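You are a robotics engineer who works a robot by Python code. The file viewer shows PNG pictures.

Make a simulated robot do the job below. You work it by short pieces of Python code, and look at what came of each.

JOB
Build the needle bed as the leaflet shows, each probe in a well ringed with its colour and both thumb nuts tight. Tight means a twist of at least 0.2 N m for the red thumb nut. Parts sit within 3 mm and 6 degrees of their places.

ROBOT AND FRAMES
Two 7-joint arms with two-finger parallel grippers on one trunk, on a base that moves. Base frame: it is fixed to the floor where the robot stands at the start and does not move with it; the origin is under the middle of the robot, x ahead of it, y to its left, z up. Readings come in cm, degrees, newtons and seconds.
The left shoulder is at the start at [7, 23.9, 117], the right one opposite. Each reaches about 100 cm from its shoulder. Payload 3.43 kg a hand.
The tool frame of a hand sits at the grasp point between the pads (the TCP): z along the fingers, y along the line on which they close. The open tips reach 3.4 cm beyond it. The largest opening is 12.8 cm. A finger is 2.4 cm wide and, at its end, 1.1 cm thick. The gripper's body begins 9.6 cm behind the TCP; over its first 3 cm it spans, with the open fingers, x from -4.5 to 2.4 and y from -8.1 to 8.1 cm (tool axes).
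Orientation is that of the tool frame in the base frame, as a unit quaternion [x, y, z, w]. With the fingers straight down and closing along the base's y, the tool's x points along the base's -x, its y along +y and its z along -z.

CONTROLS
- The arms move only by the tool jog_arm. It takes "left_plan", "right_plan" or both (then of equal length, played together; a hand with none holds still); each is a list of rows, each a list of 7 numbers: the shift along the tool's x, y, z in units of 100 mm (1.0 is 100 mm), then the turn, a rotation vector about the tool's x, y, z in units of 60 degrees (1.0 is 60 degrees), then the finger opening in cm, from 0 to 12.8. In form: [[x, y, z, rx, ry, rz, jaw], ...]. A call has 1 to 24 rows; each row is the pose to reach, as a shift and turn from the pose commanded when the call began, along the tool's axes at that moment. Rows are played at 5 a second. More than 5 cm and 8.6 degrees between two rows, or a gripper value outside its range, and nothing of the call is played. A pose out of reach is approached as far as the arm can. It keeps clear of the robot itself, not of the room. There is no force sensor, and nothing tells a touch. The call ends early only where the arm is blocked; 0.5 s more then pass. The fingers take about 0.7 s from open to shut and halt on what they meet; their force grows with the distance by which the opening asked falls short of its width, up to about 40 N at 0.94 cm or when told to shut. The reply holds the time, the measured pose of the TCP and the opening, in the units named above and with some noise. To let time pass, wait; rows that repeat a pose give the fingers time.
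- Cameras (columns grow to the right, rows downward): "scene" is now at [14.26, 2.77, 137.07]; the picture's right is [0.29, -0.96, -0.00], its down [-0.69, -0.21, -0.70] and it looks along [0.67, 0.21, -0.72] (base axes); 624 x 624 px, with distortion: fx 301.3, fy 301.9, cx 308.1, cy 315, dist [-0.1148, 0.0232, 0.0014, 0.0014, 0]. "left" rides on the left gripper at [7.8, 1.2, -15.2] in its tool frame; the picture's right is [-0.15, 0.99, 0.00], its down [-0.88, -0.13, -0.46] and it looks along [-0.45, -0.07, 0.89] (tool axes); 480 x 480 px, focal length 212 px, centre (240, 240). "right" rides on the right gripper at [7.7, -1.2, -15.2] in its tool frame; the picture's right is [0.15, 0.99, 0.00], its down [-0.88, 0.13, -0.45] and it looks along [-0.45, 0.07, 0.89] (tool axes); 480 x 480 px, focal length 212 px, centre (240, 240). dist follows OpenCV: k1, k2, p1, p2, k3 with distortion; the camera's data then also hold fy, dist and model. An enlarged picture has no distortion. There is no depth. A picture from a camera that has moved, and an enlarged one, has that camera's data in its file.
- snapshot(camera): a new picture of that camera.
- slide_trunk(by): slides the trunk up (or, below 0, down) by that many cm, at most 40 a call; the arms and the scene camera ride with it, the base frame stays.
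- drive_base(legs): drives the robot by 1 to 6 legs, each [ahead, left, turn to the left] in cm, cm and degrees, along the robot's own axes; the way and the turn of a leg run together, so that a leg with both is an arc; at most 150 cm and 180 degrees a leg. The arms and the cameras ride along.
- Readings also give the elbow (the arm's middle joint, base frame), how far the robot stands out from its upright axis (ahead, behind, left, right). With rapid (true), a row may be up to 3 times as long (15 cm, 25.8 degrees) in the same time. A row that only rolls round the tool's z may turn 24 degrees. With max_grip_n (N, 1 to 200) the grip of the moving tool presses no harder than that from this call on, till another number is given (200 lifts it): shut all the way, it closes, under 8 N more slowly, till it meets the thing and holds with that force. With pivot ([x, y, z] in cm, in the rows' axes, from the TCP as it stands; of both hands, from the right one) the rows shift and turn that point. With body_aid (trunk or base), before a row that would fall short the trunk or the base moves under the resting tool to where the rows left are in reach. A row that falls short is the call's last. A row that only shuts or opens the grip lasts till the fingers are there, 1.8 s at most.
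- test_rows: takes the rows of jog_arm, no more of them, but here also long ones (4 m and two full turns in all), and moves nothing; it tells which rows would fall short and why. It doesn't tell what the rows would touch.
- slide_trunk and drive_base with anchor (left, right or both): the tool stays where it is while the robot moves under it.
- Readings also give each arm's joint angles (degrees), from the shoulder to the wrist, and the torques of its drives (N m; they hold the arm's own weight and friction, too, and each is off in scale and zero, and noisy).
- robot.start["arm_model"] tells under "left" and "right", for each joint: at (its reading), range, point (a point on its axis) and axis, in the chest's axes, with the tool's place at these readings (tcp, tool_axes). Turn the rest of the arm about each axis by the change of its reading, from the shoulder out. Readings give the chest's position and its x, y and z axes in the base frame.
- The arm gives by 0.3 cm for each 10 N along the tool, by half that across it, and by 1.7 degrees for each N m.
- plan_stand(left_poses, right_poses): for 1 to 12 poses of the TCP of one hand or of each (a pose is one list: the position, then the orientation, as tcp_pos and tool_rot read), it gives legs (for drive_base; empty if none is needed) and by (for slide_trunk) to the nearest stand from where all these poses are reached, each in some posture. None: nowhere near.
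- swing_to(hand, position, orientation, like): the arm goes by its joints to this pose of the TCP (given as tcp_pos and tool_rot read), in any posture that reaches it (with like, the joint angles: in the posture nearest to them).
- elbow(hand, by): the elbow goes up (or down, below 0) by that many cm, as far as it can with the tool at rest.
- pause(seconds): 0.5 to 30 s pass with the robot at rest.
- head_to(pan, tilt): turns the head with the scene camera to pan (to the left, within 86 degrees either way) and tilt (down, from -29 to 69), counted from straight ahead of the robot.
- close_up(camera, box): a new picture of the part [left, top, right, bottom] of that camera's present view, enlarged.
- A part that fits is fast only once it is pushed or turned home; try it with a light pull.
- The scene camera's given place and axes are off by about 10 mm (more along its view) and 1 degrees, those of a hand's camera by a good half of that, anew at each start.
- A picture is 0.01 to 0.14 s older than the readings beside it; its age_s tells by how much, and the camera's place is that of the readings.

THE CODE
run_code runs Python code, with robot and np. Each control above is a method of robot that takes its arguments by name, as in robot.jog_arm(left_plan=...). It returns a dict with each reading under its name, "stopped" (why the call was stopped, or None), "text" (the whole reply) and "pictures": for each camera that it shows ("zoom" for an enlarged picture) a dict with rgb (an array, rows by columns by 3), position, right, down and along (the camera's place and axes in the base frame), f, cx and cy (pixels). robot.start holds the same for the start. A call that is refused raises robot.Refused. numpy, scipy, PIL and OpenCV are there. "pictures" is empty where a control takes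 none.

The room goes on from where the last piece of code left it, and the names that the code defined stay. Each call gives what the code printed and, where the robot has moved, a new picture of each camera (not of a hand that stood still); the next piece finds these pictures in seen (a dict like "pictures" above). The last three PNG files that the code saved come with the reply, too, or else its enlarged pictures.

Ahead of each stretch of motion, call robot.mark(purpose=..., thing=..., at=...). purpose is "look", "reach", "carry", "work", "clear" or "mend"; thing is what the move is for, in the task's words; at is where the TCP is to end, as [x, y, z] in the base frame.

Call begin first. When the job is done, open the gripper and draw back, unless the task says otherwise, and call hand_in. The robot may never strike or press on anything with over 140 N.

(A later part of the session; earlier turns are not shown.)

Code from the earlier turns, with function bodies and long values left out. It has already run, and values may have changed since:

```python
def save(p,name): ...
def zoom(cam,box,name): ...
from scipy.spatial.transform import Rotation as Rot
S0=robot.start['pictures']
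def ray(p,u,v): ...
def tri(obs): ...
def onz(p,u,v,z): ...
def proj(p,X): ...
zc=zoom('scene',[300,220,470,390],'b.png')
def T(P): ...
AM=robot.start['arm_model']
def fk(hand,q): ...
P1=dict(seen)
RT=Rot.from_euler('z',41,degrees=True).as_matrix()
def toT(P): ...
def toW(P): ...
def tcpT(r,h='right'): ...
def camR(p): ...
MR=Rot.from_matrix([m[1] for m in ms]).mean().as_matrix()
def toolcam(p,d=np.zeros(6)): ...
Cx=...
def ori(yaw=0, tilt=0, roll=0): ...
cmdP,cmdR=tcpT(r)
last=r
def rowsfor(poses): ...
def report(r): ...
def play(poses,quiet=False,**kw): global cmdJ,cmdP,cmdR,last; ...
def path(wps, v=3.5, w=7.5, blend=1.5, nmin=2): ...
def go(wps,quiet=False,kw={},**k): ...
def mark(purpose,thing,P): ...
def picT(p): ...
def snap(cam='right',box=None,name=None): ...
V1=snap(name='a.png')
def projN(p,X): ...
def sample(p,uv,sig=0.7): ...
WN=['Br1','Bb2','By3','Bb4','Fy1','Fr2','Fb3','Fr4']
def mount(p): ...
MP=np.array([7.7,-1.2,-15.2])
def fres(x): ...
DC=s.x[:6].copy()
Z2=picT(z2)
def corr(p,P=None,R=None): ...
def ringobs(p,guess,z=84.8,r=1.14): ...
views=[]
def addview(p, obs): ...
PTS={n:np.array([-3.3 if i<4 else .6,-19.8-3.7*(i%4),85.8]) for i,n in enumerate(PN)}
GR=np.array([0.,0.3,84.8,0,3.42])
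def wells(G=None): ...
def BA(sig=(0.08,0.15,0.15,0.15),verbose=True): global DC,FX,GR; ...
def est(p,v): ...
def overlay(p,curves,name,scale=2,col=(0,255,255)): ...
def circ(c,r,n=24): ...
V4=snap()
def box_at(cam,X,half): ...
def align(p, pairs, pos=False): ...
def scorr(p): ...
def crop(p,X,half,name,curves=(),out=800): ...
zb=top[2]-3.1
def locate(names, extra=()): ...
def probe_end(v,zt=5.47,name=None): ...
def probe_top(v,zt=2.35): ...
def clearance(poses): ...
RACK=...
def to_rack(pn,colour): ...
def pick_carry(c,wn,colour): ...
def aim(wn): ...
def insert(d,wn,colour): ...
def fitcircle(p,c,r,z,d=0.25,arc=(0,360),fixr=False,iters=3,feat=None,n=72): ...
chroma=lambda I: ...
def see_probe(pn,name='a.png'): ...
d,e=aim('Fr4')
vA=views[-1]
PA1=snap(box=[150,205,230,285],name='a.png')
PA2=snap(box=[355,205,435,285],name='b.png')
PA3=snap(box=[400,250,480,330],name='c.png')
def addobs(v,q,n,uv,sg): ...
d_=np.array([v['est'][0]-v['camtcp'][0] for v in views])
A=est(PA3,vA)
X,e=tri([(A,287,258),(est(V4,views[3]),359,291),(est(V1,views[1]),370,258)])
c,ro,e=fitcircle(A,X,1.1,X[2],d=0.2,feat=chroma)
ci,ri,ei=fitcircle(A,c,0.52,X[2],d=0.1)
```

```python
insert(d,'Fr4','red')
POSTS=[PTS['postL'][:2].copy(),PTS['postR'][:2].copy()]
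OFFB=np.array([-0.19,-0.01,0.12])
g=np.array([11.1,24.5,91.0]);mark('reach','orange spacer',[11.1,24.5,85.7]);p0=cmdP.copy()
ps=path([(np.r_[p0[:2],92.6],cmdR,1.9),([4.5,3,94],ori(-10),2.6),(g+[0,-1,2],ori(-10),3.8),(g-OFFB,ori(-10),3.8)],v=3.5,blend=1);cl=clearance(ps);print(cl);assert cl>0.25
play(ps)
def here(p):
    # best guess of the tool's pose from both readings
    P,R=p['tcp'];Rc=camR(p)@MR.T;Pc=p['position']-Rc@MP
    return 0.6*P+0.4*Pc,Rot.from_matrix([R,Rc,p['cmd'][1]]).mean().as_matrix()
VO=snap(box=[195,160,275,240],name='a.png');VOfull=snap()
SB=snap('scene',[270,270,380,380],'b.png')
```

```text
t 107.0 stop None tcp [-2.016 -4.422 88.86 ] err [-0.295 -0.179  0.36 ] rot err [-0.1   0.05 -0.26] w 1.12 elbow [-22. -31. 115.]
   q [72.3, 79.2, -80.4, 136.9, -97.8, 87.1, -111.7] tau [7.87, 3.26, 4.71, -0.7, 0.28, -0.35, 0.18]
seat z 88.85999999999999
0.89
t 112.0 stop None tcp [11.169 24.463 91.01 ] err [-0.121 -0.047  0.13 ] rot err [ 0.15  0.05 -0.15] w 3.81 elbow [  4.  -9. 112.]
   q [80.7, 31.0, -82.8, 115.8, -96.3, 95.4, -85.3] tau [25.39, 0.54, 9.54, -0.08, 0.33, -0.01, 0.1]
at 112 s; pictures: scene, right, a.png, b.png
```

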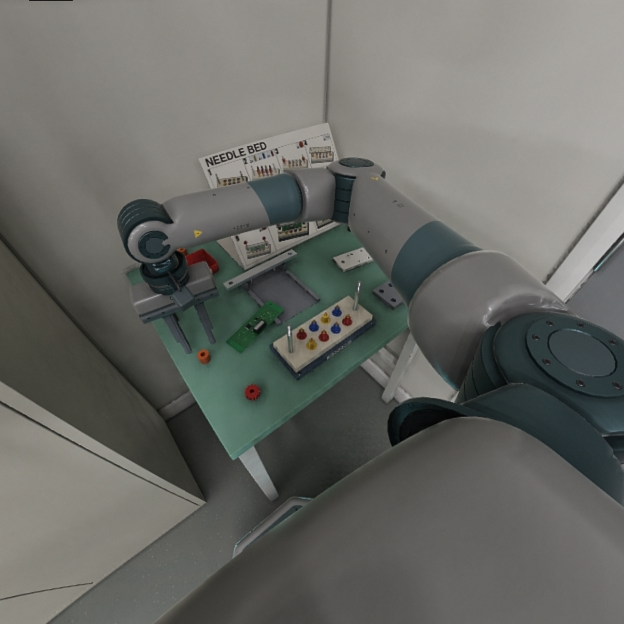

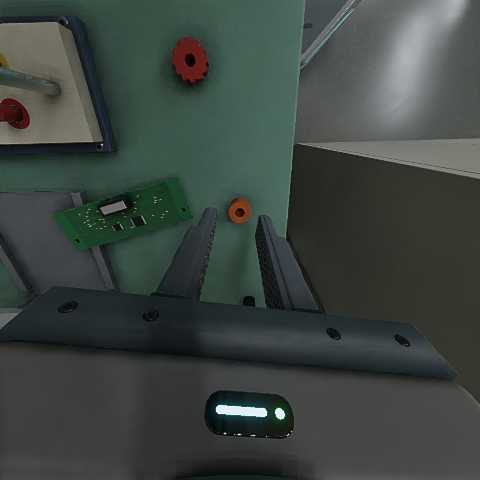

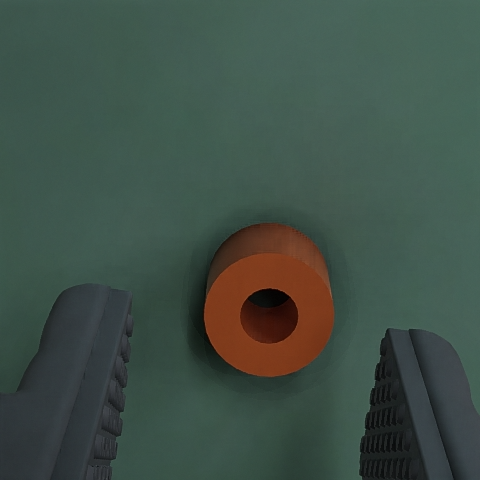

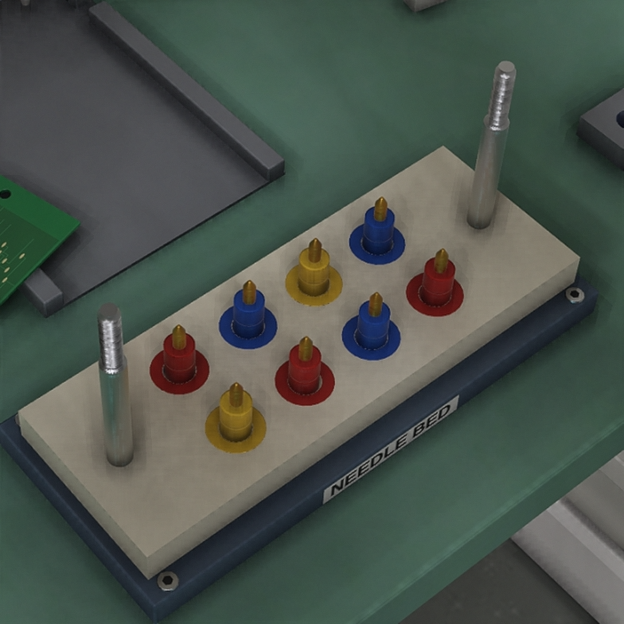

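```python
Wd=wells();B=scorr(SB)
oo=ringobs(B,{n:Wd[n] for n in WN},z=GR[2]);B,x,e=align(B,[(Wd[n],u) for n,u in oo.items()]);print(len(oo),e)
overlay(B,[np.array([Wd[n]+[0,0,2.75] for n in WN])]+[circ(Wd[n]+[0,0,1.72],0.595,12) for n in WN],'a.png',scale=1.7)
H=here(VO);A=corr(VO,*H)
X,e=tri([(A,269,315),(est(PA3,vA),287,258)]);print(X,e)
c,ro,e=fitcircle(A,X,1.19,X[2],d=0.15,feat=chroma,arc=(-120,120));ci,ri,ei=fitcircle(A,c,0.53,X[2],d=0.1);print(c,ro,e,ci,ri,ei)
for zz in (81.5,81.7,81.9,82.1): print(zz,fitcircle(A,c,ro,zz,d=0.15,arc=(130,210),fixr=True),fitcircle(est(PA3,vA),c,ro,zz,d=0.25,arc=(190,300),fixr=True))
VOpcb=snap(box=[45,140,205,300],name='b.png');VOnut=snap(box=[150,20,230,100],name='c.png')
```

```text
8 0.29705741235915184
[11.39 24.79 83.9 ] [0.03, 0.03]
[11.446 24.784 83.9  ] 1.2029640104934691 0.0017674404589356207 [11.451 24.786 83.9  ] 0.535110023865306 0.0015589904315794767
81.5 (array([11.561, 24.791, 81.5  ]), np.float64(1.2029640104934691), 0.0018419956117623482) (array([11.484, 24.963, 81.5  ]), np.float64(1.2029640104934691), 0.02896605820380438)
81.7 (array([11.506, 24.789, 81.7  ]), np.float64(1.2029640104934691), 0.0015090862397334481) (array([11.557, 25.054, 81.7  ]), np.float64(1.2029640104934691), 0.002887422600693079)
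81.9 (array([11.451, 24.787, 81.9  ]), np.float64(1.2029640104934691), 0.0015523936454714393) (array([11.394, 24.832, 81.9  ]), np.float64(1.2029640104934691), 0.0027234226694314856)
82.1 (array([11.397, 24.785, 82.1  ]), np.float64(1.2029640104934691), 0.0020322790887824516) (array([11.232, 24.609, 82.1  ]), np.float64(1.2029640104934691), 0.002503556814283603)
at 112 s; pictures: a.png, b.png, c.png
```

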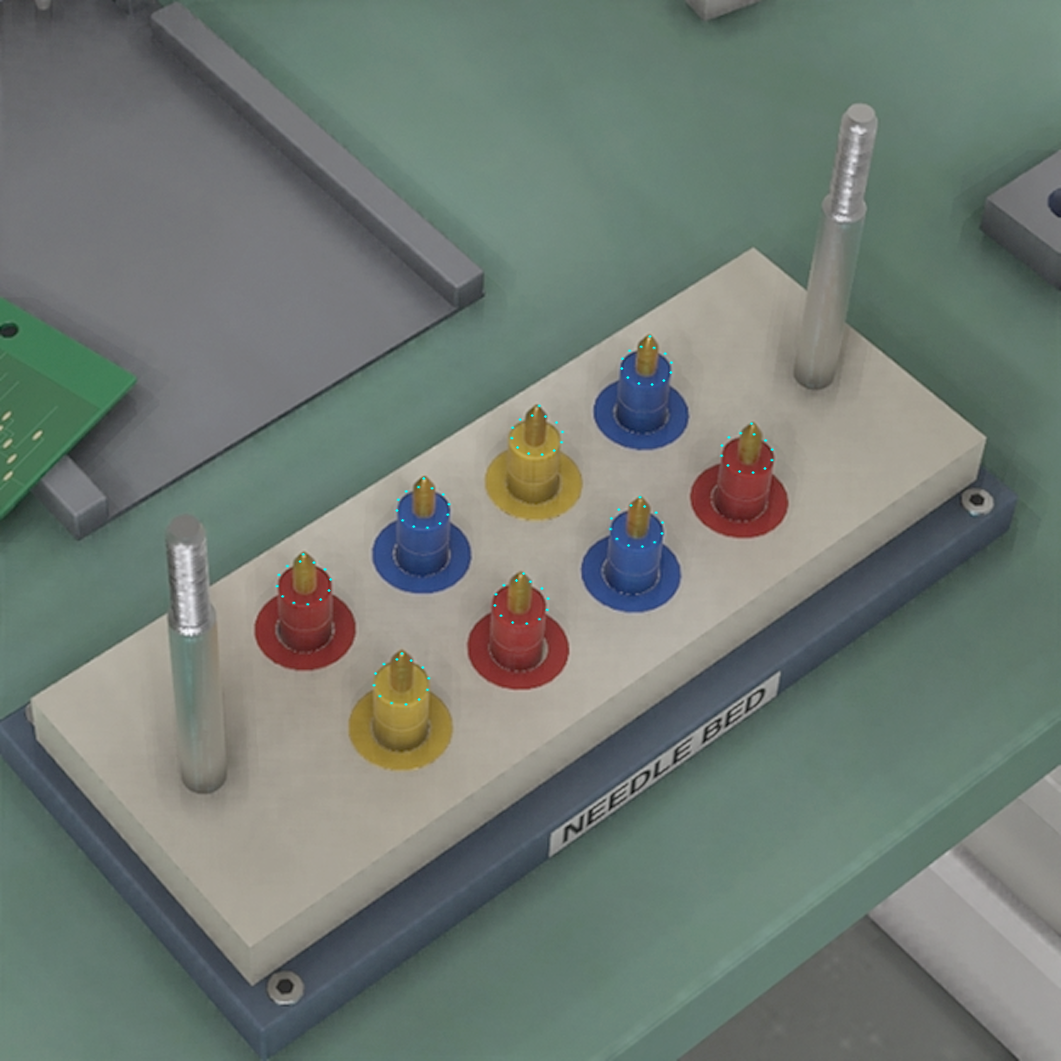

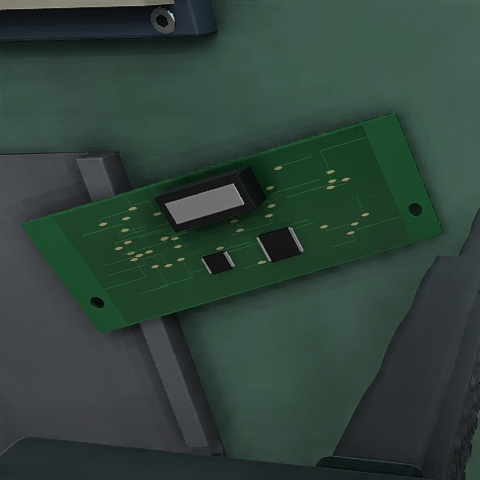

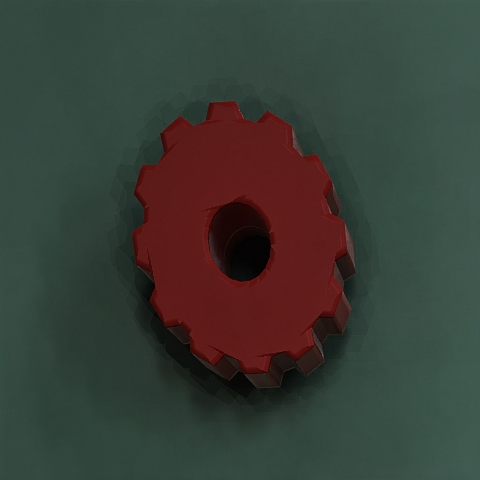

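```python
ZT=81.9
off=H[0]-cmdP;print('off',off)
g=np.r_[c[:2],85.8]-off;mark('reach','orange spacer',g+off)
play(path([(g+[0,0,2.8],ori(-10),3.8),(g,ori(-10),3.6)],v=2,blend=0.5),quiet=True)
r=play([(cmdP,cmdR,0)],max_grip_n=25)
assert 2.15<r['right_gripper_width']<2.5
pL=PTS['postL'];pR=PTS['postR'];h=np.r_[pL[:2],98.3]-OFFB;mark('carry','orange spacer',np.r_[pL[:2],88.8])
go([(g+[0,0,3],ori(-10),0),([5,16,99.3],ori(-10),0),(h+[0,0,0.8],ori(-10),0),(h,ori(-10),0)],v=3.2,blend=1)
def held_ring(v,zt,ro,ri,hgt,guess=(0,0),name='a.png',feat=None,useouter=True,box=[195,175,275,255]):
    # the top face of a held ring, as a point in the tool frame and in the room
    P,R=v['est'];A=est(snap(box=box),v)
    g=P+R@[guess[0],guess[1],zt];ci,r1,e1=fitcircle(A,g,ri,g[2],d=0.2)
    yaw=np.degrees(np.arctan2(-R[1,0],-R[0,0]))
    co,r2,e2=fitcircle(A,ci,ro,g[2],d=0.1,arc=(yaw-50,yaw+50),fixr=True,feat=feat)
    cb,r3,e3=fitcircle(A,ci,ro,g[2]-hgt,d=0.12,arc=(yaw+130,yaw+230),fixr=True,feat=feat)
    print('hole',ci,'r',round(r1,3),round(e1,4),'outer',co,round(e2,4),'bottom',cb,round(e3,4),'in tool',R.T@(ci-P))
    crop(A,ci-[0,0,hgt/2],150,name,[circ(ci,r1),circ(co,ro,36),circ(cb,ro,36)],out=700);return ci,co,cb,A
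v=locate(WN);ci,co,cb,A=held_ring(v,1.9,1.2,0.535,2.0,feat=chroma)
print(ci-pL)
Zs=scorr(snap('scene',box_at('scene',pL,30)));crop(Zs,pL,150,'b.png',[circ(cb,1.2),circ(pL,0.3,12),circ(pL-[0,0,2.9],0.5,12)],out=700)
```

```text
off [-0.111 -0.06   0.126]
t 114.7 stop None tcp [11.323 24.793 85.77 ] err [-0.234 -0.051  0.096] rot err [-0.05  0.15 -0.26] w 2.17 elbow [  4.  -8. 109.]
   q [76.3, 30.4, -85.5, 113.8, -101.7, 92.4, -86.6] tau [25.32, 0.16, 8.94, 0.45, 0.34, 0.1, 0.18]
t 117.4 stop None tcp [-0.135  9.843 98.36 ] err [-0.201 -0.126  0.18 ] rot err [-0.11  0.31 -0.26] w 2.17 elbow [ -7. -23. 116.]
   q [85.7, 55.2, -75.1, 139.5, -82.7, 99.3, -84.7] tau [17.97, 1.04, 7.5, -1.5, 0.19, 0.03, 0.18]
located 8 [-0.124  9.922 98.357] -tcp [ 0.012  0.078 -0.003] -cmd [-0.19  -0.048  0.177] px 0.13999999999999999
hole [-0.115  9.915 96.457] r 0.537 0.0019 outer [-0.127  9.912 96.457] 0.0025 bottom [-0.117  9.913 94.457] 0.0024 in tool [-0.016 -0.002  1.9  ]
[ 0.009 -0.044  2.867]
at 117 s; pictures: scene, right, a.png, b.png
```

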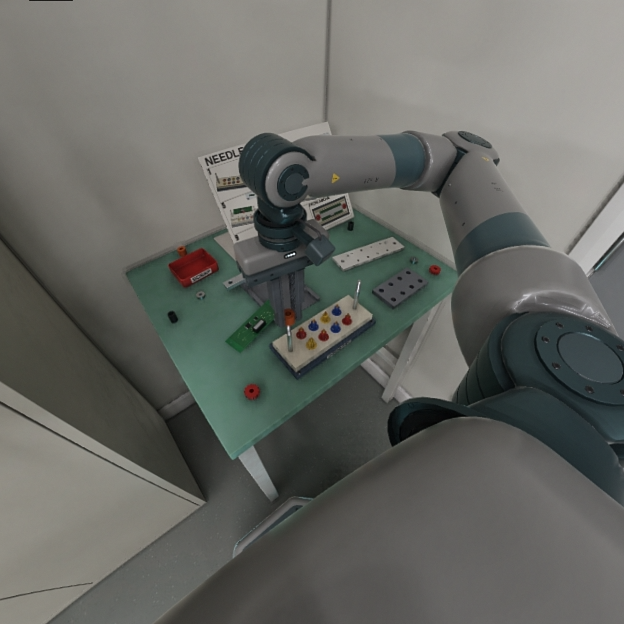

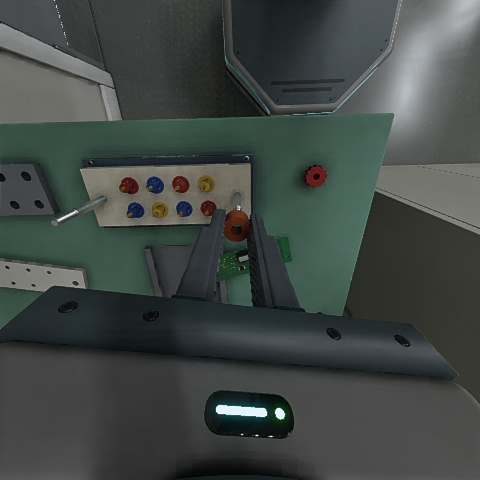

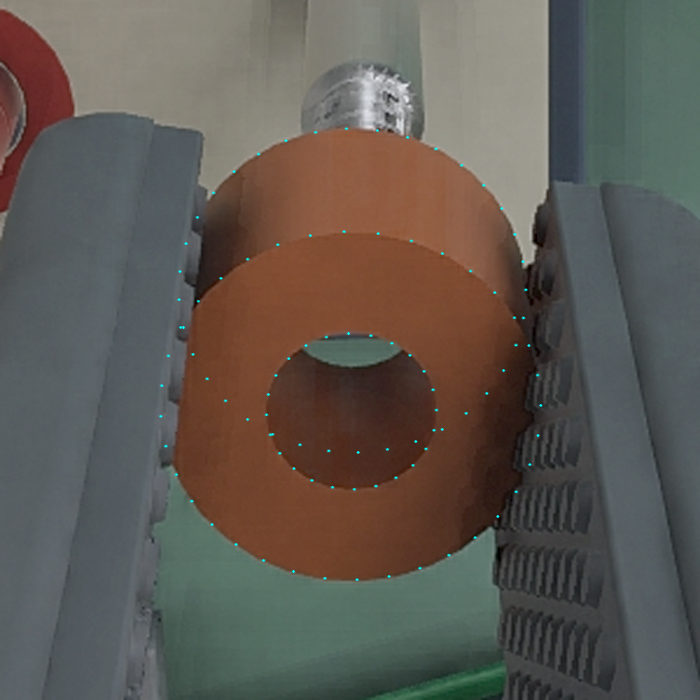

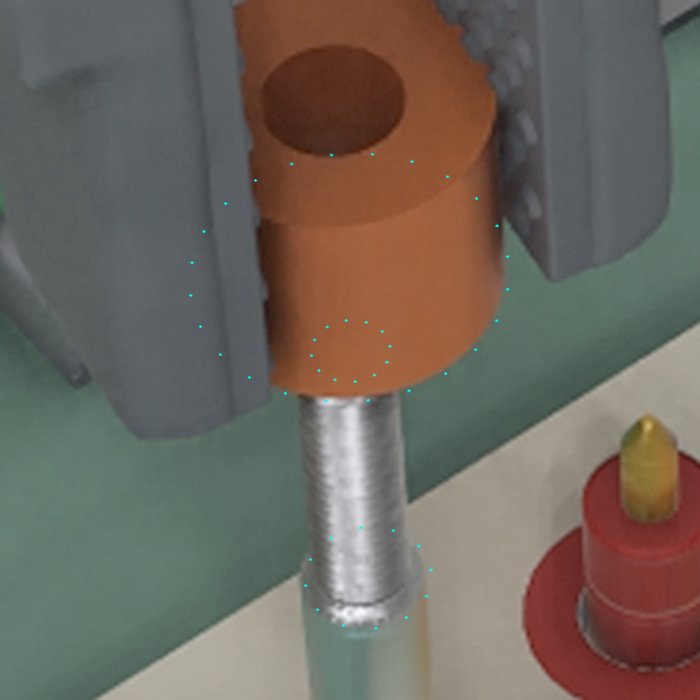

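```python
xy=cmdP[:2]-(ci-pL)[:2]
r=play([(np.r_[xy,z],cmdR,0) for z in (97.7,97.2,96.4,95.4,94.7,94.2,93.4,92.2,91,89.9,89.1,88.55)])
v=locate(WN)
Zs=scorr(snap('scene',box_at('scene',pL-[0,0,5],40),'b.png'))
# next: the far orange spacer and the things round it
so=scorr(snap('scene',[150,215,240,305],'a.png'));sl=scorr(snap('scene',[170,110,370,310],'c.png'))
```

```text
t 120.1 stop None tcp [-0.185  9.847 88.9  ] err [-0.243 -0.167  0.35 ] rot err [-0.05  0.15 -0.26] w 2.17 elbow [ -7. -23. 111.]
   q [74.7, 55.7, -81.8, 139.4, -98.9, 93.6, -86.5] tau [17.17, 2.25, 6.77, 0.51, 0.56, 0.23, 0.16]
located 7 [-0.153  9.94  88.754] -tcp [ 0.032  0.093 -0.146] -cmd [-0.21  -0.073  0.204] px 0.2
at 120 s; pictures: scene, right, b.png, a.png, c.png
```

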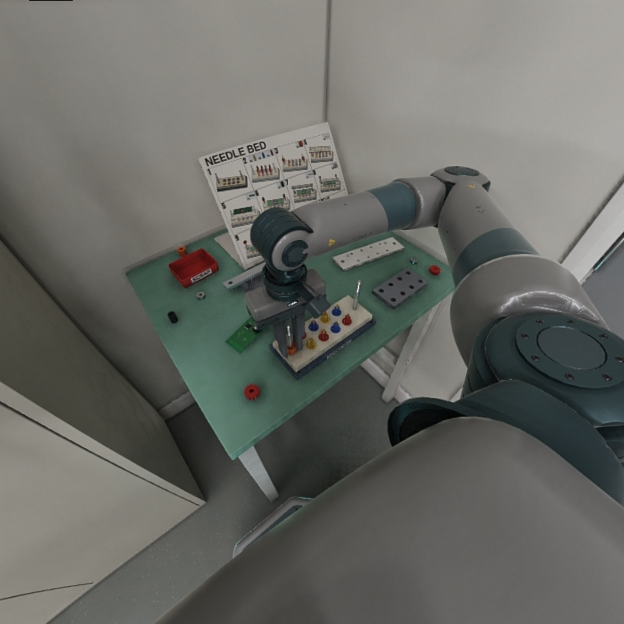

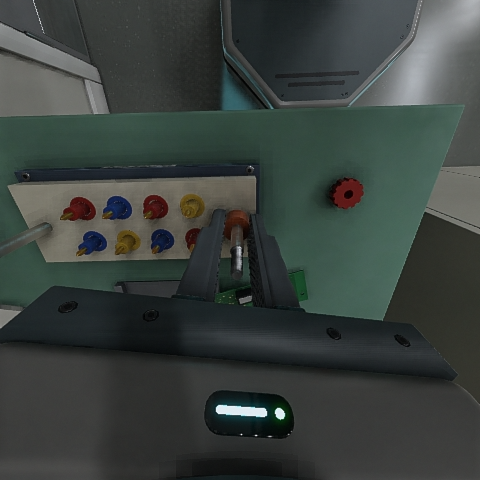

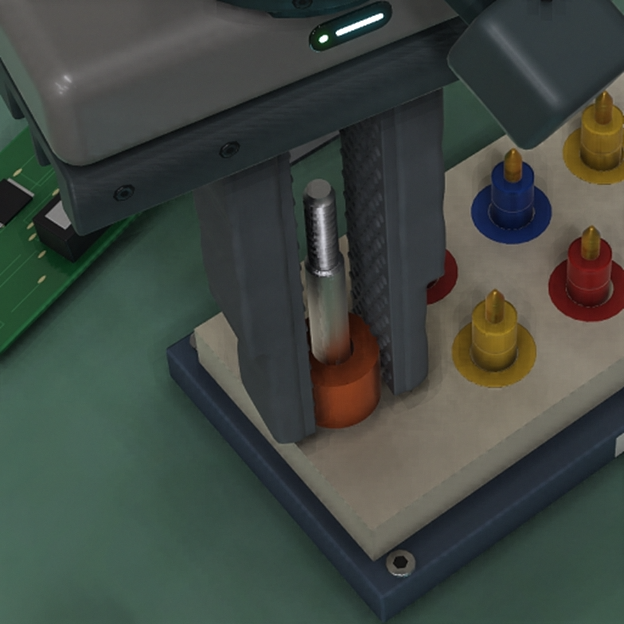

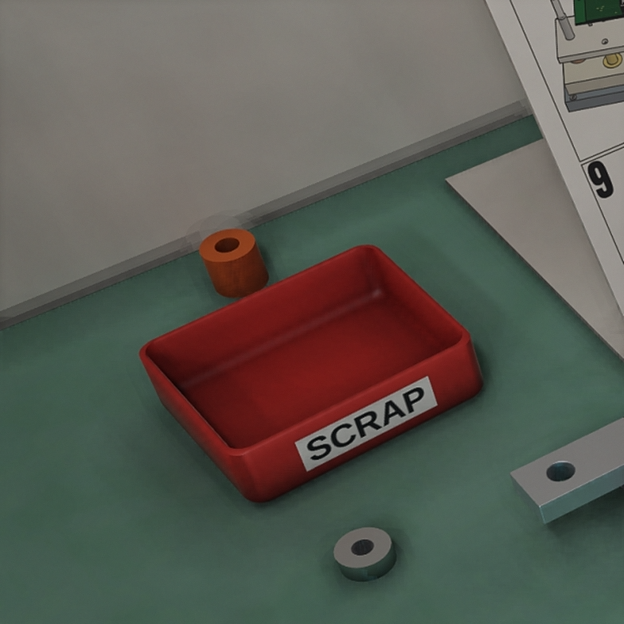

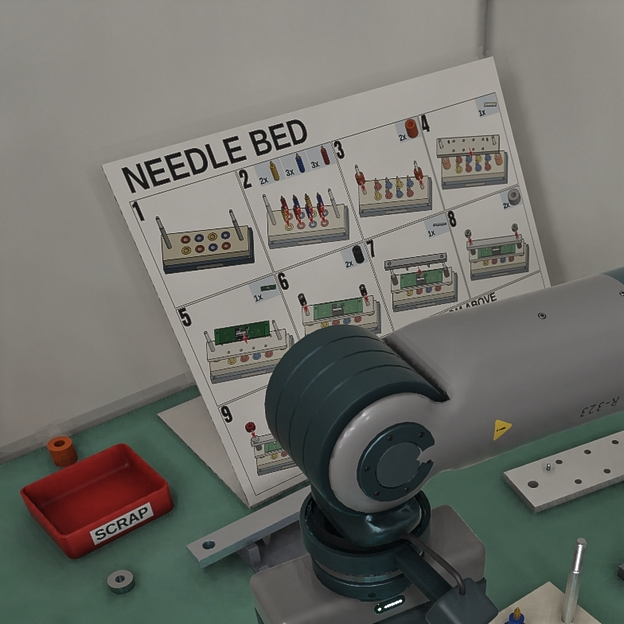

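```python
O2=onz(so,227,245,83.9);print('orange2',O2)
ZB=picT(zb);ZC=picT(zc)
def tr(*o):
    X,e=tri(o);return X,e
for n,uv in dict(bl=(140,350),br=(365,243),fr=(473,337),fl=(238,459)).items(): print(n,[onz(so,*uv,z) for z in (84.4,85)])
print('tray foot',onz(so,255,503,ZT),onz(so,485,388,ZT))
print('table back',onz(so,0,332,ZT),onz(so,530,117,ZT),'wall',onz(so,0,318,ZT),'leaflet foot',onz(so,446,180,ZT),onz(sl,250,505,ZT))
print('washer',onz(so,362,547,82.7))
sT=picT(S0['scene'])
print('leaflet TR',tr((sl,493,57),(sT,364,146)))
bl=onz(sl,250,505,ZT)
for z in (105,108,110,112): print(z,onz(sl,103,164,z),onz(sl,493,57,z))
print('BR',onz(picT(P1['scene']),354,217,ZT))
r=last;Cx=RT.T@np.array(r['chest axes']).T;Cp=toT(r['chest position']);print(Cp,Cx)
def arm(q):
    P,R,pts=fk('right',q);return Cx@P+Cp,Cx@R,pts@Cx.T+Cp
print(arm(r['right_joint angles']))
LIM=np.array(AM['right']['range'])
def ik(P,R,q0):
    q=np.array(q0,float)
    for it in range(30):
        p,Rr,_=arm(q);e=np.r_[P-p,Rot.from_matrix(R@Rr.T).as_rotvec()*20]
        if np.linalg.norm(e)<0.01: break
        J=np.zeros((6,7))
        for i in range(7):
            dq=q.copy();dq[i]+=0.1;p2,R2,_=arm(dq);J[:,i]=np.r_[p2-p,Rot.from_matrix(R2@Rr.T).as_rotvec()*20]/0.1
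        st=J.T@np.linalg.solve(J@J.T+1e-4*np.eye(6),e);q=np.clip(q+st*min(1,10/np.abs(st).max()),LIM[:,0],LIM[:,1])
    return q,np.linalg.norm(e)
def sim(poses):
    q=last['right_joint angles'];out=[]
    for P,R,j in poses:
        q,e=ik(P,R,q);out.append((q,e,arm(q)[2]))
    return out
for tilt in (15,20,25,30):
    R=ori(0,tilt);G=O2-[0,0,1.0]-R[:,2]*2.4
    o=sim(path([([5,11,100],ori(0),3.5),(G+[-3,0,8],R,3.5),(G,R,3.5)]));q,e,pts=o[-1];print(tilt,G,q.round(0),round(e,2),'elbow',pts[3].round(0),'wrist',pts[5].round(1))
```

```text
orange2 [48.802 13.73  83.9  ]
Traceback (most recent call last):
  File "code44", line 2, in <module>
    ZB=picT(zb);ZC=picT(zc)
  File "code14", line 48, in picT
    q=dict(p);q['position']=toT(p['position'])
TypeError: 'numpy.float64' object is not iterable
at 120 s; pictures: none, as the robot has not moved
```

```python
for n,uv in dict(bl=(140,350),br=(365,243),fr=(473,337),fl=(238,459)).items(): print(n,[onz(so,*uv,z) for z in (84.4,85)])
print('tray foot',onz(so,255,503,ZT),onz(so,485,388,ZT))
print('table back',onz(so,0,332,ZT),onz(so,530,117,ZT),'wall',onz(so,0,318,ZT),'leaflet foot',onz(so,446,180,ZT),onz(sl,250,505,ZT))
print('washer',onz(so,362,547,82.7))
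sT=picT(S0['scene'])
print('leaflet TR',tri([(sl,493,57),(sT,364,146)]))
for z in (105,108,110,112): print(z,onz(sl,103,164,z),onz(sl,493,57,z))
print('BR',onz(picT(P1['scene']),354,217,ZT))
r=last;Cx=RT.T@np.array(r['chest axes']).T;Cp=toT(r['chest position']);print(Cp)
def arm(q):
    P,R,pts=fk('right',q);return Cx@P+Cp,Cx@R,pts@Cx.T+Cp
print(arm(r['right_joint angles']))
LIM=np.array(AM['right']['range'])
def ik(P,R,q0):
    q=np.array(q0,float)
    for it in range(30):
        p,Rr,_=arm(q);e=np.r_[P-p,Rot.from_matrix(R@Rr.T).as_rotvec()*20]
        if np.linalg.norm(e)<0.01: break
        J=np.zeros((6,7))
        for i in range(7):
            dq=q.copy();dq[i]+=0.1;p2,R2,_=arm(dq);J[:,i]=np.r_[p2-p,Rot.from_matrix(R2@Rr.T).as_rotvec()*20]/0.1
        st=J.T@np.linalg.solve(J@J.T+1e-4*np.eye(6),e);q=np.clip(q+st*min(1,10/np.abs(st).max()),LIM[:,0],LIM[:,1])
    return q,np.linalg.norm(e)
def sim(poses):
    q=last['right_joint angles'];out=[]
    for P,R,j in poses:
        q,e=ik(P,R,q);out.append((q,e,arm(q)[2]))
    return out
for tilt in (15,20,25,30):
    R=ori(0,tilt);G=O2-[0,0,1.0]-R[:,2]*2.4
    o=sim(path([([5,11,100],ori(0),3.5),(G+[-3,0,8],R,3.5),(G,R,3.5)]));q,e,pts=o[-1];print(tilt,G,q.round(0),round(e,2),'elbow',pts[3].round(0),'wrist',pts[5].round(1))
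```

```text
bl [array([43.625, 19.608, 84.4  ]), array([42.8  , 19.712, 85.   ])]
br [array([44.381,  9.07 , 84.4  ]), array([43.547,  9.295, 85.   ])]
fr [array([35.643,  8.39 , 84.4  ]), array([34.908,  8.622, 85.   ])]
fl [array([34.805, 19.151, 84.4  ]), array([34.08 , 19.261, 85.   ])]
tray foot [34.94  19.226 81.9  ] [35.352  8.62  81.9  ]
table back [52.118 23.506 81.9  ] [52.025 -2.748 81.9  ] wall [53.076 23.168 81.9  ] leaflet foot [49.912  2.94  81.9  ] [31.121  2.826 81.9  ]
washer [29.072 17.126 82.7  ]
leaflet TR (array([ 48.83, -42.19, 106.84]), [0.14, 0.14])
105 [ 54.285  -0.132 105.   ] [ 53.942 -46.865 105.   ]
108 [ 46.536   2.562 108.   ] [ 46.225 -39.827 108.   ]
110 [ 41.37    4.357 110.   ] [ 41.08  -35.136 110.   ]
112 [ 36.204   6.153 112.   ] [ 35.936 -30.444 112.   ]
BR [ 29.245 -38.908  81.9  ]
[-40.751  34.166 117.57 ]
(array([-0.58 ,  9.917, 89.001]), array([[-0.984,  0.176, -0.001],
       [ 0.176,  0.984, -0.   ],
       [ 0.001, -0.   , -1.   ]]), array([[-34.038,  17.827, 117.606],
       [-33.964,  10.207, 117.606],
       [-26.882,  -0.337, 115.694],
       [ -7.67 , -23.116, 110.997],
       [ -3.22 , -12.776, 111.162],
       [ -0.566,   9.916, 112.602],
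       [ -0.567,   9.911, 107.101]]))
15 [48.18  13.73  85.218] [  81.    4.  -79.   15. -105.   70. -169.] 0.01 elbow [  9.  11. 112.] wrist [ 42.1  13.7 108. ]
20 [47.981 13.73  85.155] [  79.   14.  -80.   37. -111.   68. -155.] 0.0 elbow [  8.   3. 110.] wrist [ 39.9  13.7 107.3]
25 [47.787 13.73  85.075] [  78.   18.  -80.   48. -116.   65. -147.] 0.0 elbow [  7.   0. 109.] wrist [ 37.8  13.7 106.5]
30 [47.602 13.73  84.978] [  76.   22.  -81.   55. -121.   62. -141.] 0.0 elbow [  6.  -2. 108.] wrist [ 35.8  13.7 105.4]
at 120 s; pictures: none, as the robot has not moved
```

```python
R18=ori(0,18)
G2=np.r_[O2[:2],83.25]-R18[:,2]*(3.4-0.63)
mark('clear','orange spacer',np.r_[pL[:2],98])
play([(cmdP+[0,0,0.1],cmdR,3.2)],quiet=True)
p0=cmdP.copy();mark('reach','second orange spacer',G2)
hov=G2-R18[:,2]*6
ps=path([(np.r_[p0[:2],98.6],cmdR,3.3),([8,13,99.5],ori(-8,3),3.6),([30,14.5,97],ori(0,14),3.8),(hov+[-1,0,2],R18,3.8),(hov,R18,3.8)],v=4,blend=1)
print(len(ps),robot.test_rows(right_plan=rowsfor(ps))['text'],sim(ps)[-1][0].round(0))
play(ps)
VO2=snap(box=[195,160,275,240],name='a.png');VO2full=snap()
snap('scene',[120,130,280,290],'b.png');
```

```text
17 every row is in reach [  84.   18.  -80.   47. -109.   76. -151.]
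t 124.7 stop None tcp [45.689 13.615 91.77 ] err [-0.402 -0.115  0.179] rot err [ 0.13  0.27 -0.  ] w 3.76 elbow [  8.  -1. 114.]
   q [84.6, 19.8, -81.5, 50.4, -107.4, 76.4, -148.5] tau [32.89, 0.3, 7.03, 0.55, 0.03, -0.33, 0.26]
at 125 s; pictures: scene, right, a.png, b.png
```

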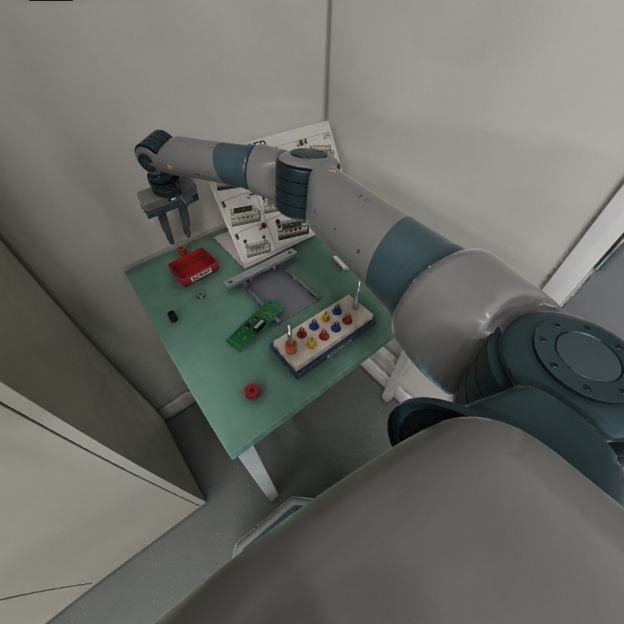

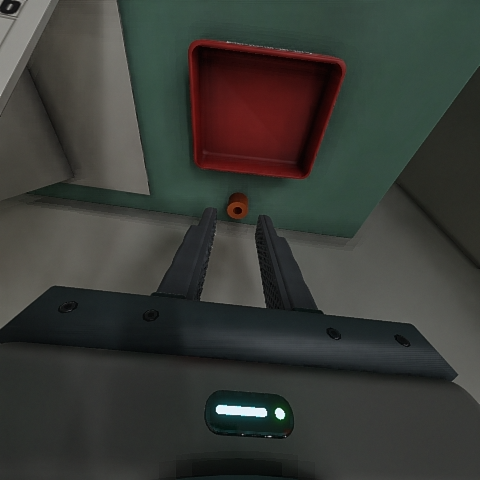

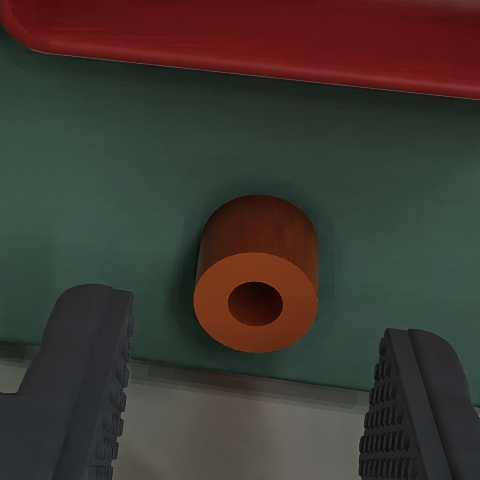

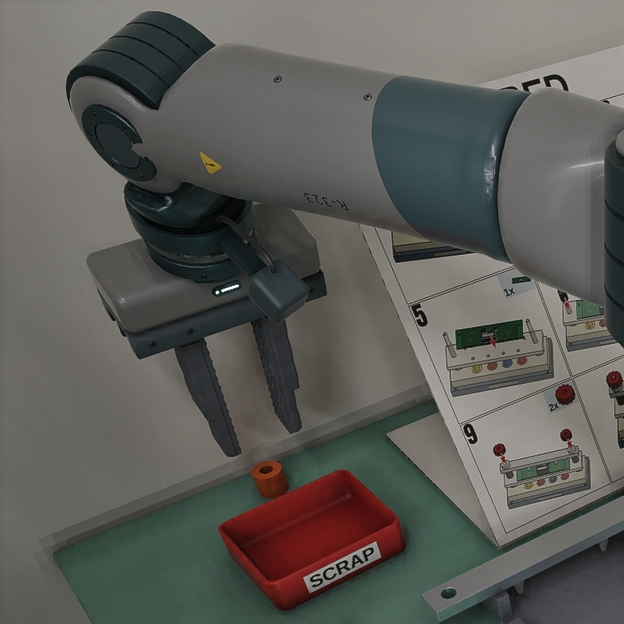

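```python
H=here(VO2);A=corr(VO2,*H)
for z in (83.7,83.9,84.1):
    c,ro,e=fitcircle(A,onz(A,256,303,z),1.2,z,d=0.15,feat=chroma);ci,ri,ei=fitcircle(A,c,0.53,z,d=0.1);cb,_,eb=fitcircle(A,c,ro,z-2,d=0.15,arc=(130,230),fixr=True);print(z,c,round(ro,3),round(e,4),ci,round(ri,3),cb)
c,ro,e=fitcircle(A,onz(A,256,303,83.9),1.2,83.9,d=0.15,feat=chroma)
off=H[0]-cmdP;print('off',off)
G2=np.r_[c[:2],83.3]-R18[:,2]*(3.4-0.63);g=G2-off
ps1=path([(g-R18[:,2]*3,R18,3.8),(g,R18,3.6)],v=2,blend=0.5)
print(robot.test_rows(right_plan=rowsfor(ps1))['text'])
R15=ori(15,18);rel=R18.T@(np.r_[c[:2],83.9]-G2);print('top in tool',rel)
for zt in (96.5,86.9):
    h=np.r_[pR[:2],zt]-R15@rel
    o=sim(path([([20,8,100],ori(8,18),0),(h,R15,0)]));q,e,pts=o[-1];print(h,q.round(0),round(e,2),pts[3].round(0))
```

```text
83.7 [48.86  13.787 83.7  ] 1.214 0.0019 [48.861 13.789 83.7  ] 0.54 [48.848 13.79  81.7  ]
83.9 [48.711 13.775 83.9  ] 1.202 0.0019 [48.712 13.777 83.9  ] 0.535 [48.712 13.779 81.9  ]
84.1 [48.562 13.763 84.1  ] 1.19 0.0019 [48.564 13.765 84.1  ] 0.529 [48.575 13.768 82.1  ]
off [-0.363 -0.107  0.133]
every row is in reach
top in tool [-0.185  0.     2.199]
[-0.962 -8.688 98.534] [  84.   94.  -77.  140.  -94.   79. -148.] 0.0 [-33. -33. 118.]
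[-0.962 -8.688 88.934] [  72.   93.  -86.  139. -110.   65. -145.] 0.0 [-33. -33. 118.]
at 125 s; pictures: scene
```

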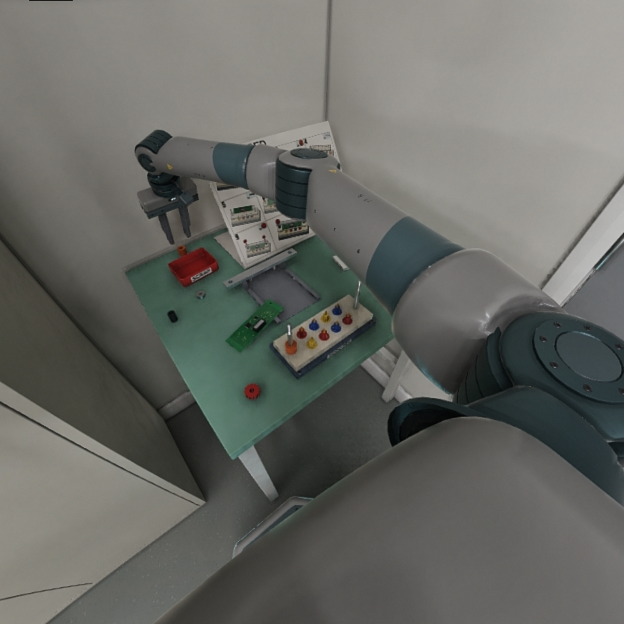

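```python
mark('reach','second orange spacer',G2)
play(ps1,quiet=True)
r=play([(cmdP,cmdR,0)],max_grip_n=25)
assert 2.1<r['right_gripper_width']<2.5
h=np.r_[pR[:2],96.45]-R15@rel-OFFB;mark('carry','second orange spacer',h-[0,0,9.5])
ps=path([(g+[-0.3,0,3],R18,0),(g+[-4,0,8],R18,0),([26,13,97],ori(3,18),0),([6,-4,100],ori(13,18),0),(h+[0,0,1],R15,0),(h,R15,0)],v=3.8,blend=1.2)
t_=robot.test_rows(right_plan=rowsfor(ps))['text'];print(len(ps),t_);assert 'every row' in t_
play(ps)
def held_ring(v,guess,ro,ri,hgt,name='a.png',feat=None,box=[195,175,275,255]):
    P,R=v['est'];A=est(snap(box=box),v)
    g=P+R@guess;ci,r1,e1=fitcircle(A,g,ri,g[2],d=0.2)
    yaw=np.degrees(np.arctan2(-R[1,0],-R[0,0]))
    co,r2,e2=fitcircle(A,ci,ro,g[2],d=0.1,arc=(yaw-50,yaw+50),fixr=True,feat=feat)
    cb,r3,e3=fitcircle(A,ci,ro,g[2]-hgt,d=0.12,arc=(yaw+130,yaw+230),fixr=True,feat=feat)
    print('hole',ci,'r',round(r1,3),round(e1,4),'outer',co,round(e2,4),'bottom',cb,round(e3,4),'in tool',R.T@(ci-P))
    crop(A,ci-[0,0,hgt/2],150,name,[circ(ci,r1),circ(co,ro,36),circ(cb,ro,36)],out=700);return ci,co,cb,A
v=locate(WN);ci,co,cb,A=held_ring(v,rel,1.2,0.535,2.0,feat=chroma)
print(ci-pR,cb-pR)
Zs=scorr(snap('scene',box_at('scene',pR,30)));crop(Zs,pR,150,'b.png',[circ(cb,1.2),circ(pR,0.3,12),circ(pR-[0,0,2.9],0.5,12)],out=700)
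```

```text
t 127.9 stop None tcp [47.929 13.722 86.07 ] err [-0.289 -0.161  0.269] rot err [ 0.03 -0.31  0.02] w 2.24 elbow [  8.   3. 111.]
   q [81.1, 14.4, -81.9, 37.8, -107.5, 69.9, -154.9] tau [33.81, -0.11, 6.17, 0.43, 0.13, -0.28, 0.15]
19 every row is in reach
t 133.0 stop None tcp [-0.866 -8.8   98.48 ] err [-0.094 -0.122  0.116] rot err [0.14 0.33 0.07] w 2.24 elbow [-34. -33. 118.]
   q [82.2, 94.5, -74.7, 140.1, -93.1, 79.1, -148.0] tau [6.36, 1.68, 8.44, -1.63, 0.05, -0.2, 0.2]
located 8 [-0.927 -8.789 98.394] -tcp [-0.061  0.011 -0.086] -cmd [-0.155 -0.111  0.03 ] px 0.27999999999999997
hole [-0.068 -8.548 96.356] r 0.537 0.0018 outer [-0.08  -8.551 96.356] 0.0017 bottom [-0.099 -8.55  94.356] 0.0018 in tool [-0.229  0.004  2.213]
[ 0.067 -0.082  2.84 ] [ 0.036 -0.083  0.84 ]
at 133 s; pictures: scene, right, a.png, b.png
```

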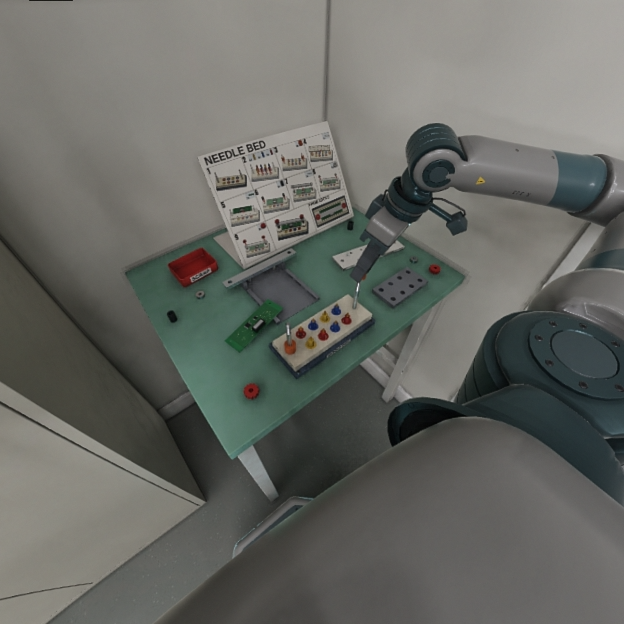

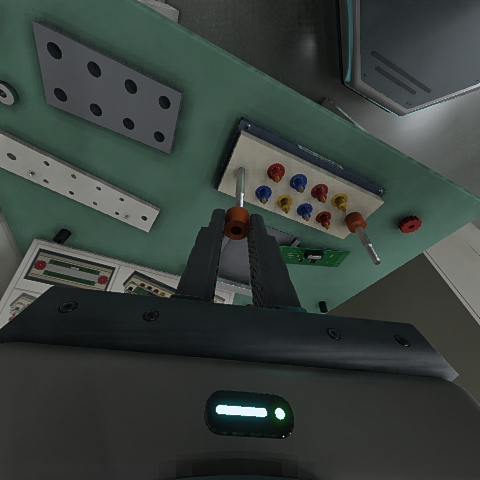

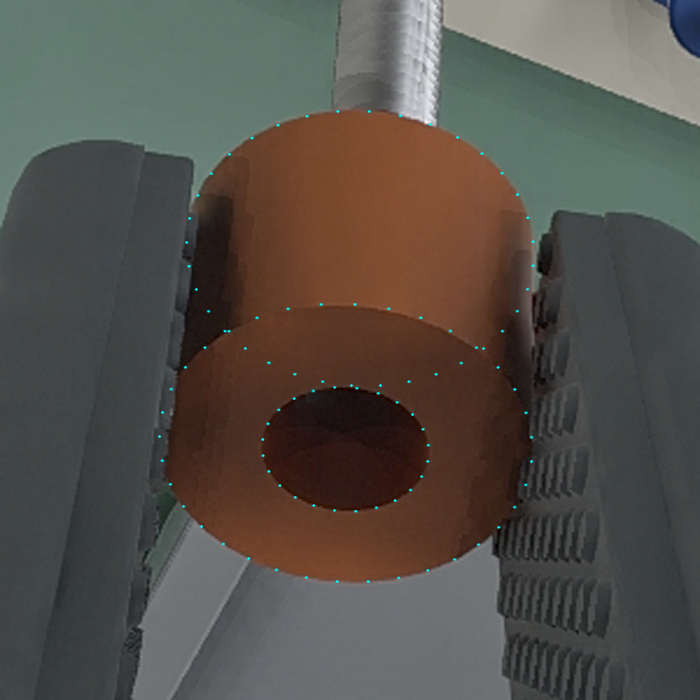

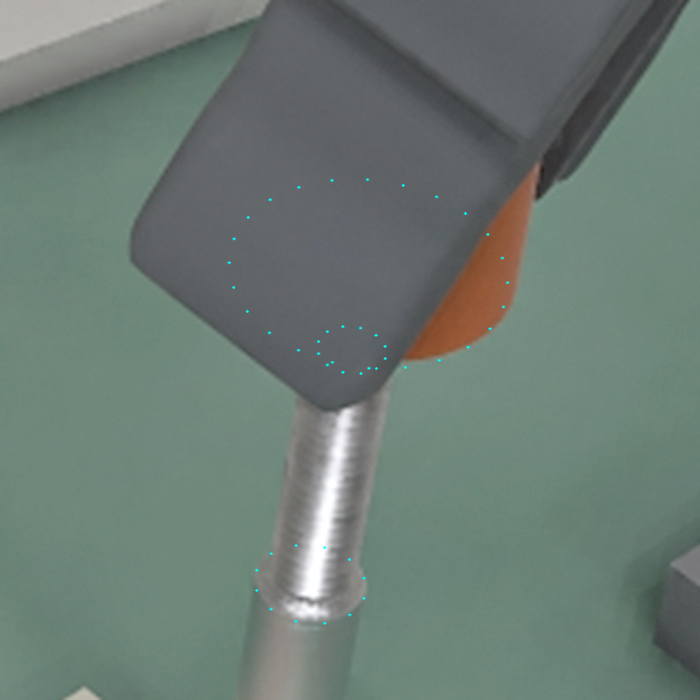

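```python
vB=v;PB1=snap(box=[0,100,170,270],name='a.png');PB2=snap(box=[25,200,105,280]);PB3=snap(box=[0,55,80,135]);PB4=snap(box=[270,215,360,305])
xy=cmdP[:2]-[0.01,-0.10]
r=play([(np.r_[xy,z],cmdR,0) for z in (97.8,97.3,96.5,95.5,94.8,94.3,93.5,92.3,91.1,90,89.2,88.7)])
v=locate(WN)
Zs=scorr(snap('scene',box_at('scene',pR-[0,0,5],40),'b.png'))
Zp=scorr(snap('scene',[325,205,415,295],'c.png'))
```

```text
t 135.8 stop None tcp [-1.096 -8.654 88.92 ] err [-0.314 -0.075  0.22 ] rot err [ 0.3  -0.06 -0.02] w 2.24 elbow [-33. -33. 118.]
   q [71.0, 93.9, -84.4, 140.1, -110.1, 65.4, -144.4] tau [5.25, 6.41, 6.47, 1.17, 0.63, -0.01, 0.2]
located 7 [-0.993 -8.651 88.81 ] -tcp [ 0.103  0.003 -0.11 ] -cmd [-0.21  -0.073  0.11 ] px 0.27999999999999997
at 136 s; pictures: scene, right, a.png, b.png, c.png
```

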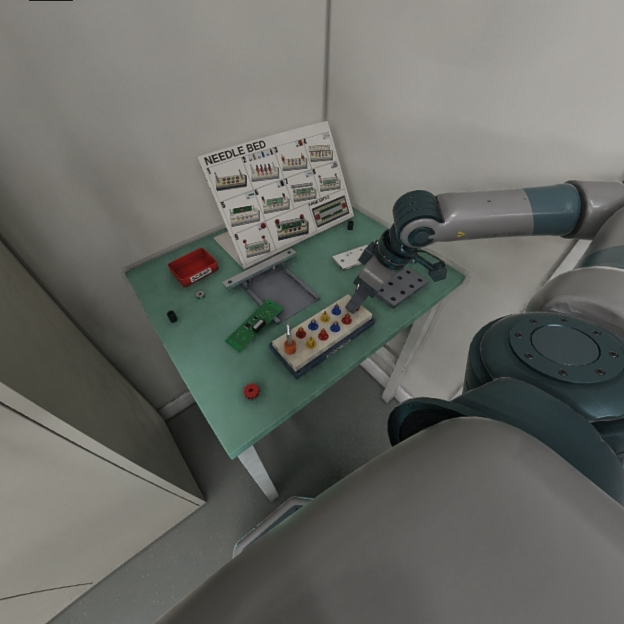

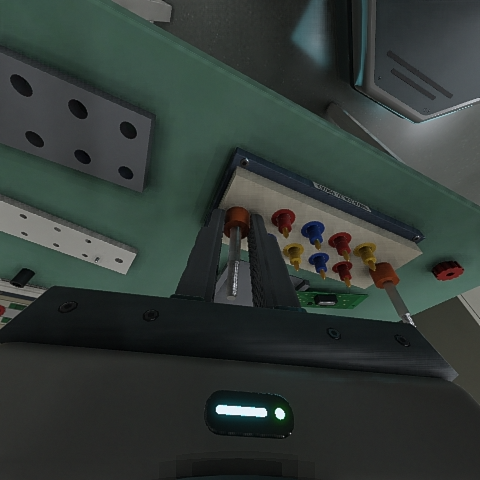

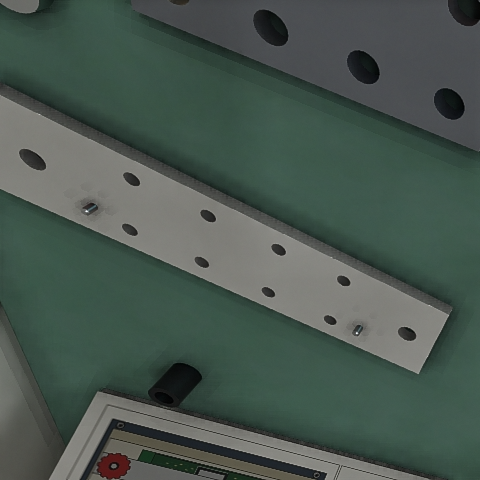

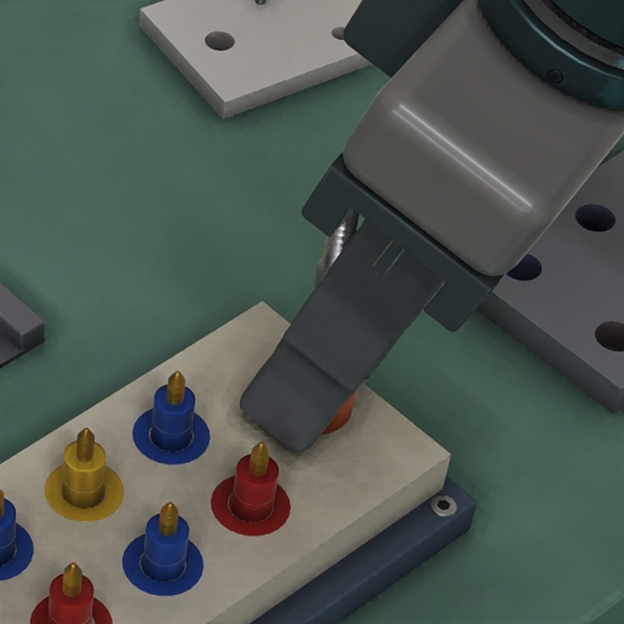

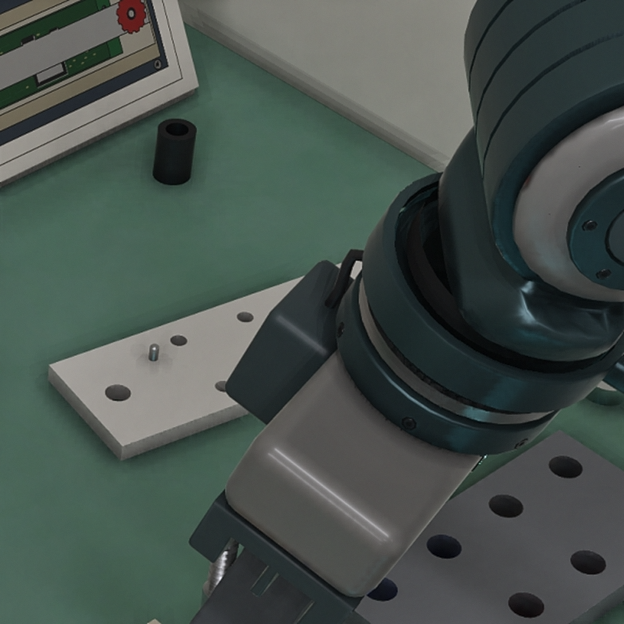

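```python
A=est(PB1,vB);V1f_=est(V1,views[1]);Z2c=scorr(Z2)
print(tri([(A,407,333),(Zp,118,392),(V1f_,122,245)]),tri([(A,33,159),(Z2c,233,117),(V1f_,6,213)]))
print('corner',tri([(A,419,374),(Zp,48,366)]),tri([(A,449,314),(Zp,122,447)]),onz(Zp,122,461,ZT))
for z in (82.6,82.7):
    hs=[fitcircle(A,onz(A,*u,z),r_,z,d=0.15) for u,r_ in (((407,333),.53),((33,159),.53),((330,320),.3),((268,292),.3),((202,262),.3),((130,230),.3),((343,281),.3),((278,249),.3),((208,216),.3),((131,179),.3))]
    for h_ in hs: print(h_[0],round(h_[1],3),round(h_[2],4))
    print(np.linalg.norm(hs[0][0]-hs[1][0]))
print('pins',onz(A,356,333,83.3),onz(A,86,211,83.3))
print('black R',tri([(est(PB2,vB),*((np.array(projN(est(PB2,vB),onz(A,163,397,84.7))[0])))),(Zp,177,128)]),onz(Zp,172,172,ZT))
print('wall',onz(Zp,300,85,ZT),onz(Zp,300,75,ZT))
```

```text
(array([ 15.48, -19.72,  82.74]), [0.03, 0.1, 0.08]) (array([ 11.99, -37.75,  82.73]), [0.04, 0.04, 0.02])
corner (array([ 18.76, -18.68,  82.65]), [0.01, 0.01]) (array([ 13.1 , -17.64,  82.58]), [0.03, 0.03]) [ 13.045 -17.654  81.9  ]
[ 15.662 -19.739  82.6  ] 0.528 0.0088
[ 12.112 -37.86   82.6  ] 0.532 0.0063
[ 16.536 -24.105  82.6  ] 0.344 0.0104
[ 15.88  -27.443  82.6  ] 0.349 0.0072
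[ 15.235 -30.794  82.6  ] 0.348 0.0079
[ 14.58  -34.146  82.6  ] 0.354 0.0068
[ 13.195 -23.449  82.6  ] 0.345 0.0075
[ 12.536 -26.791  82.6  ] 0.351 0.008
[ 11.889 -30.142  82.6  ] 0.351 0.009
[ 11.229 -33.492  82.6  ] 0.354 0.0081
18.464904384240885
[ 15.563 -19.715  82.7  ] 0.526 0.0088
[ 12.026 -37.771  82.7  ] 0.53 0.0063
[ 16.434 -24.065  82.7  ] 0.343 0.01
[ 15.78  -27.392  82.7  ] 0.347 0.007
[ 15.137 -30.73   82.7  ] 0.347 0.0077
[ 14.484 -34.07   82.7  ] 0.353 0.0066
[ 13.105 -23.411  82.7  ] 0.344 0.0074
[ 12.448 -26.742  82.7  ] 0.35 0.008
[ 11.803 -30.081  82.7  ] 0.349 0.0089
[ 11.146 -33.419  82.7  ] 0.352 0.008
18.399050264394344
pins [ 16.19  -22.377  83.3  ] [ 13.61 -35.5   83.3 ]
black R (array([ 26.42, -33.44,  84.17]), [0.06, 0.06]) [ 26.399 -33.439  81.9  ]
wall [ 27.773 -43.574  81.9  ] [ 28.401 -44.235  81.9  ]
at 136 s; pictures: none, as the robot has not moved
```

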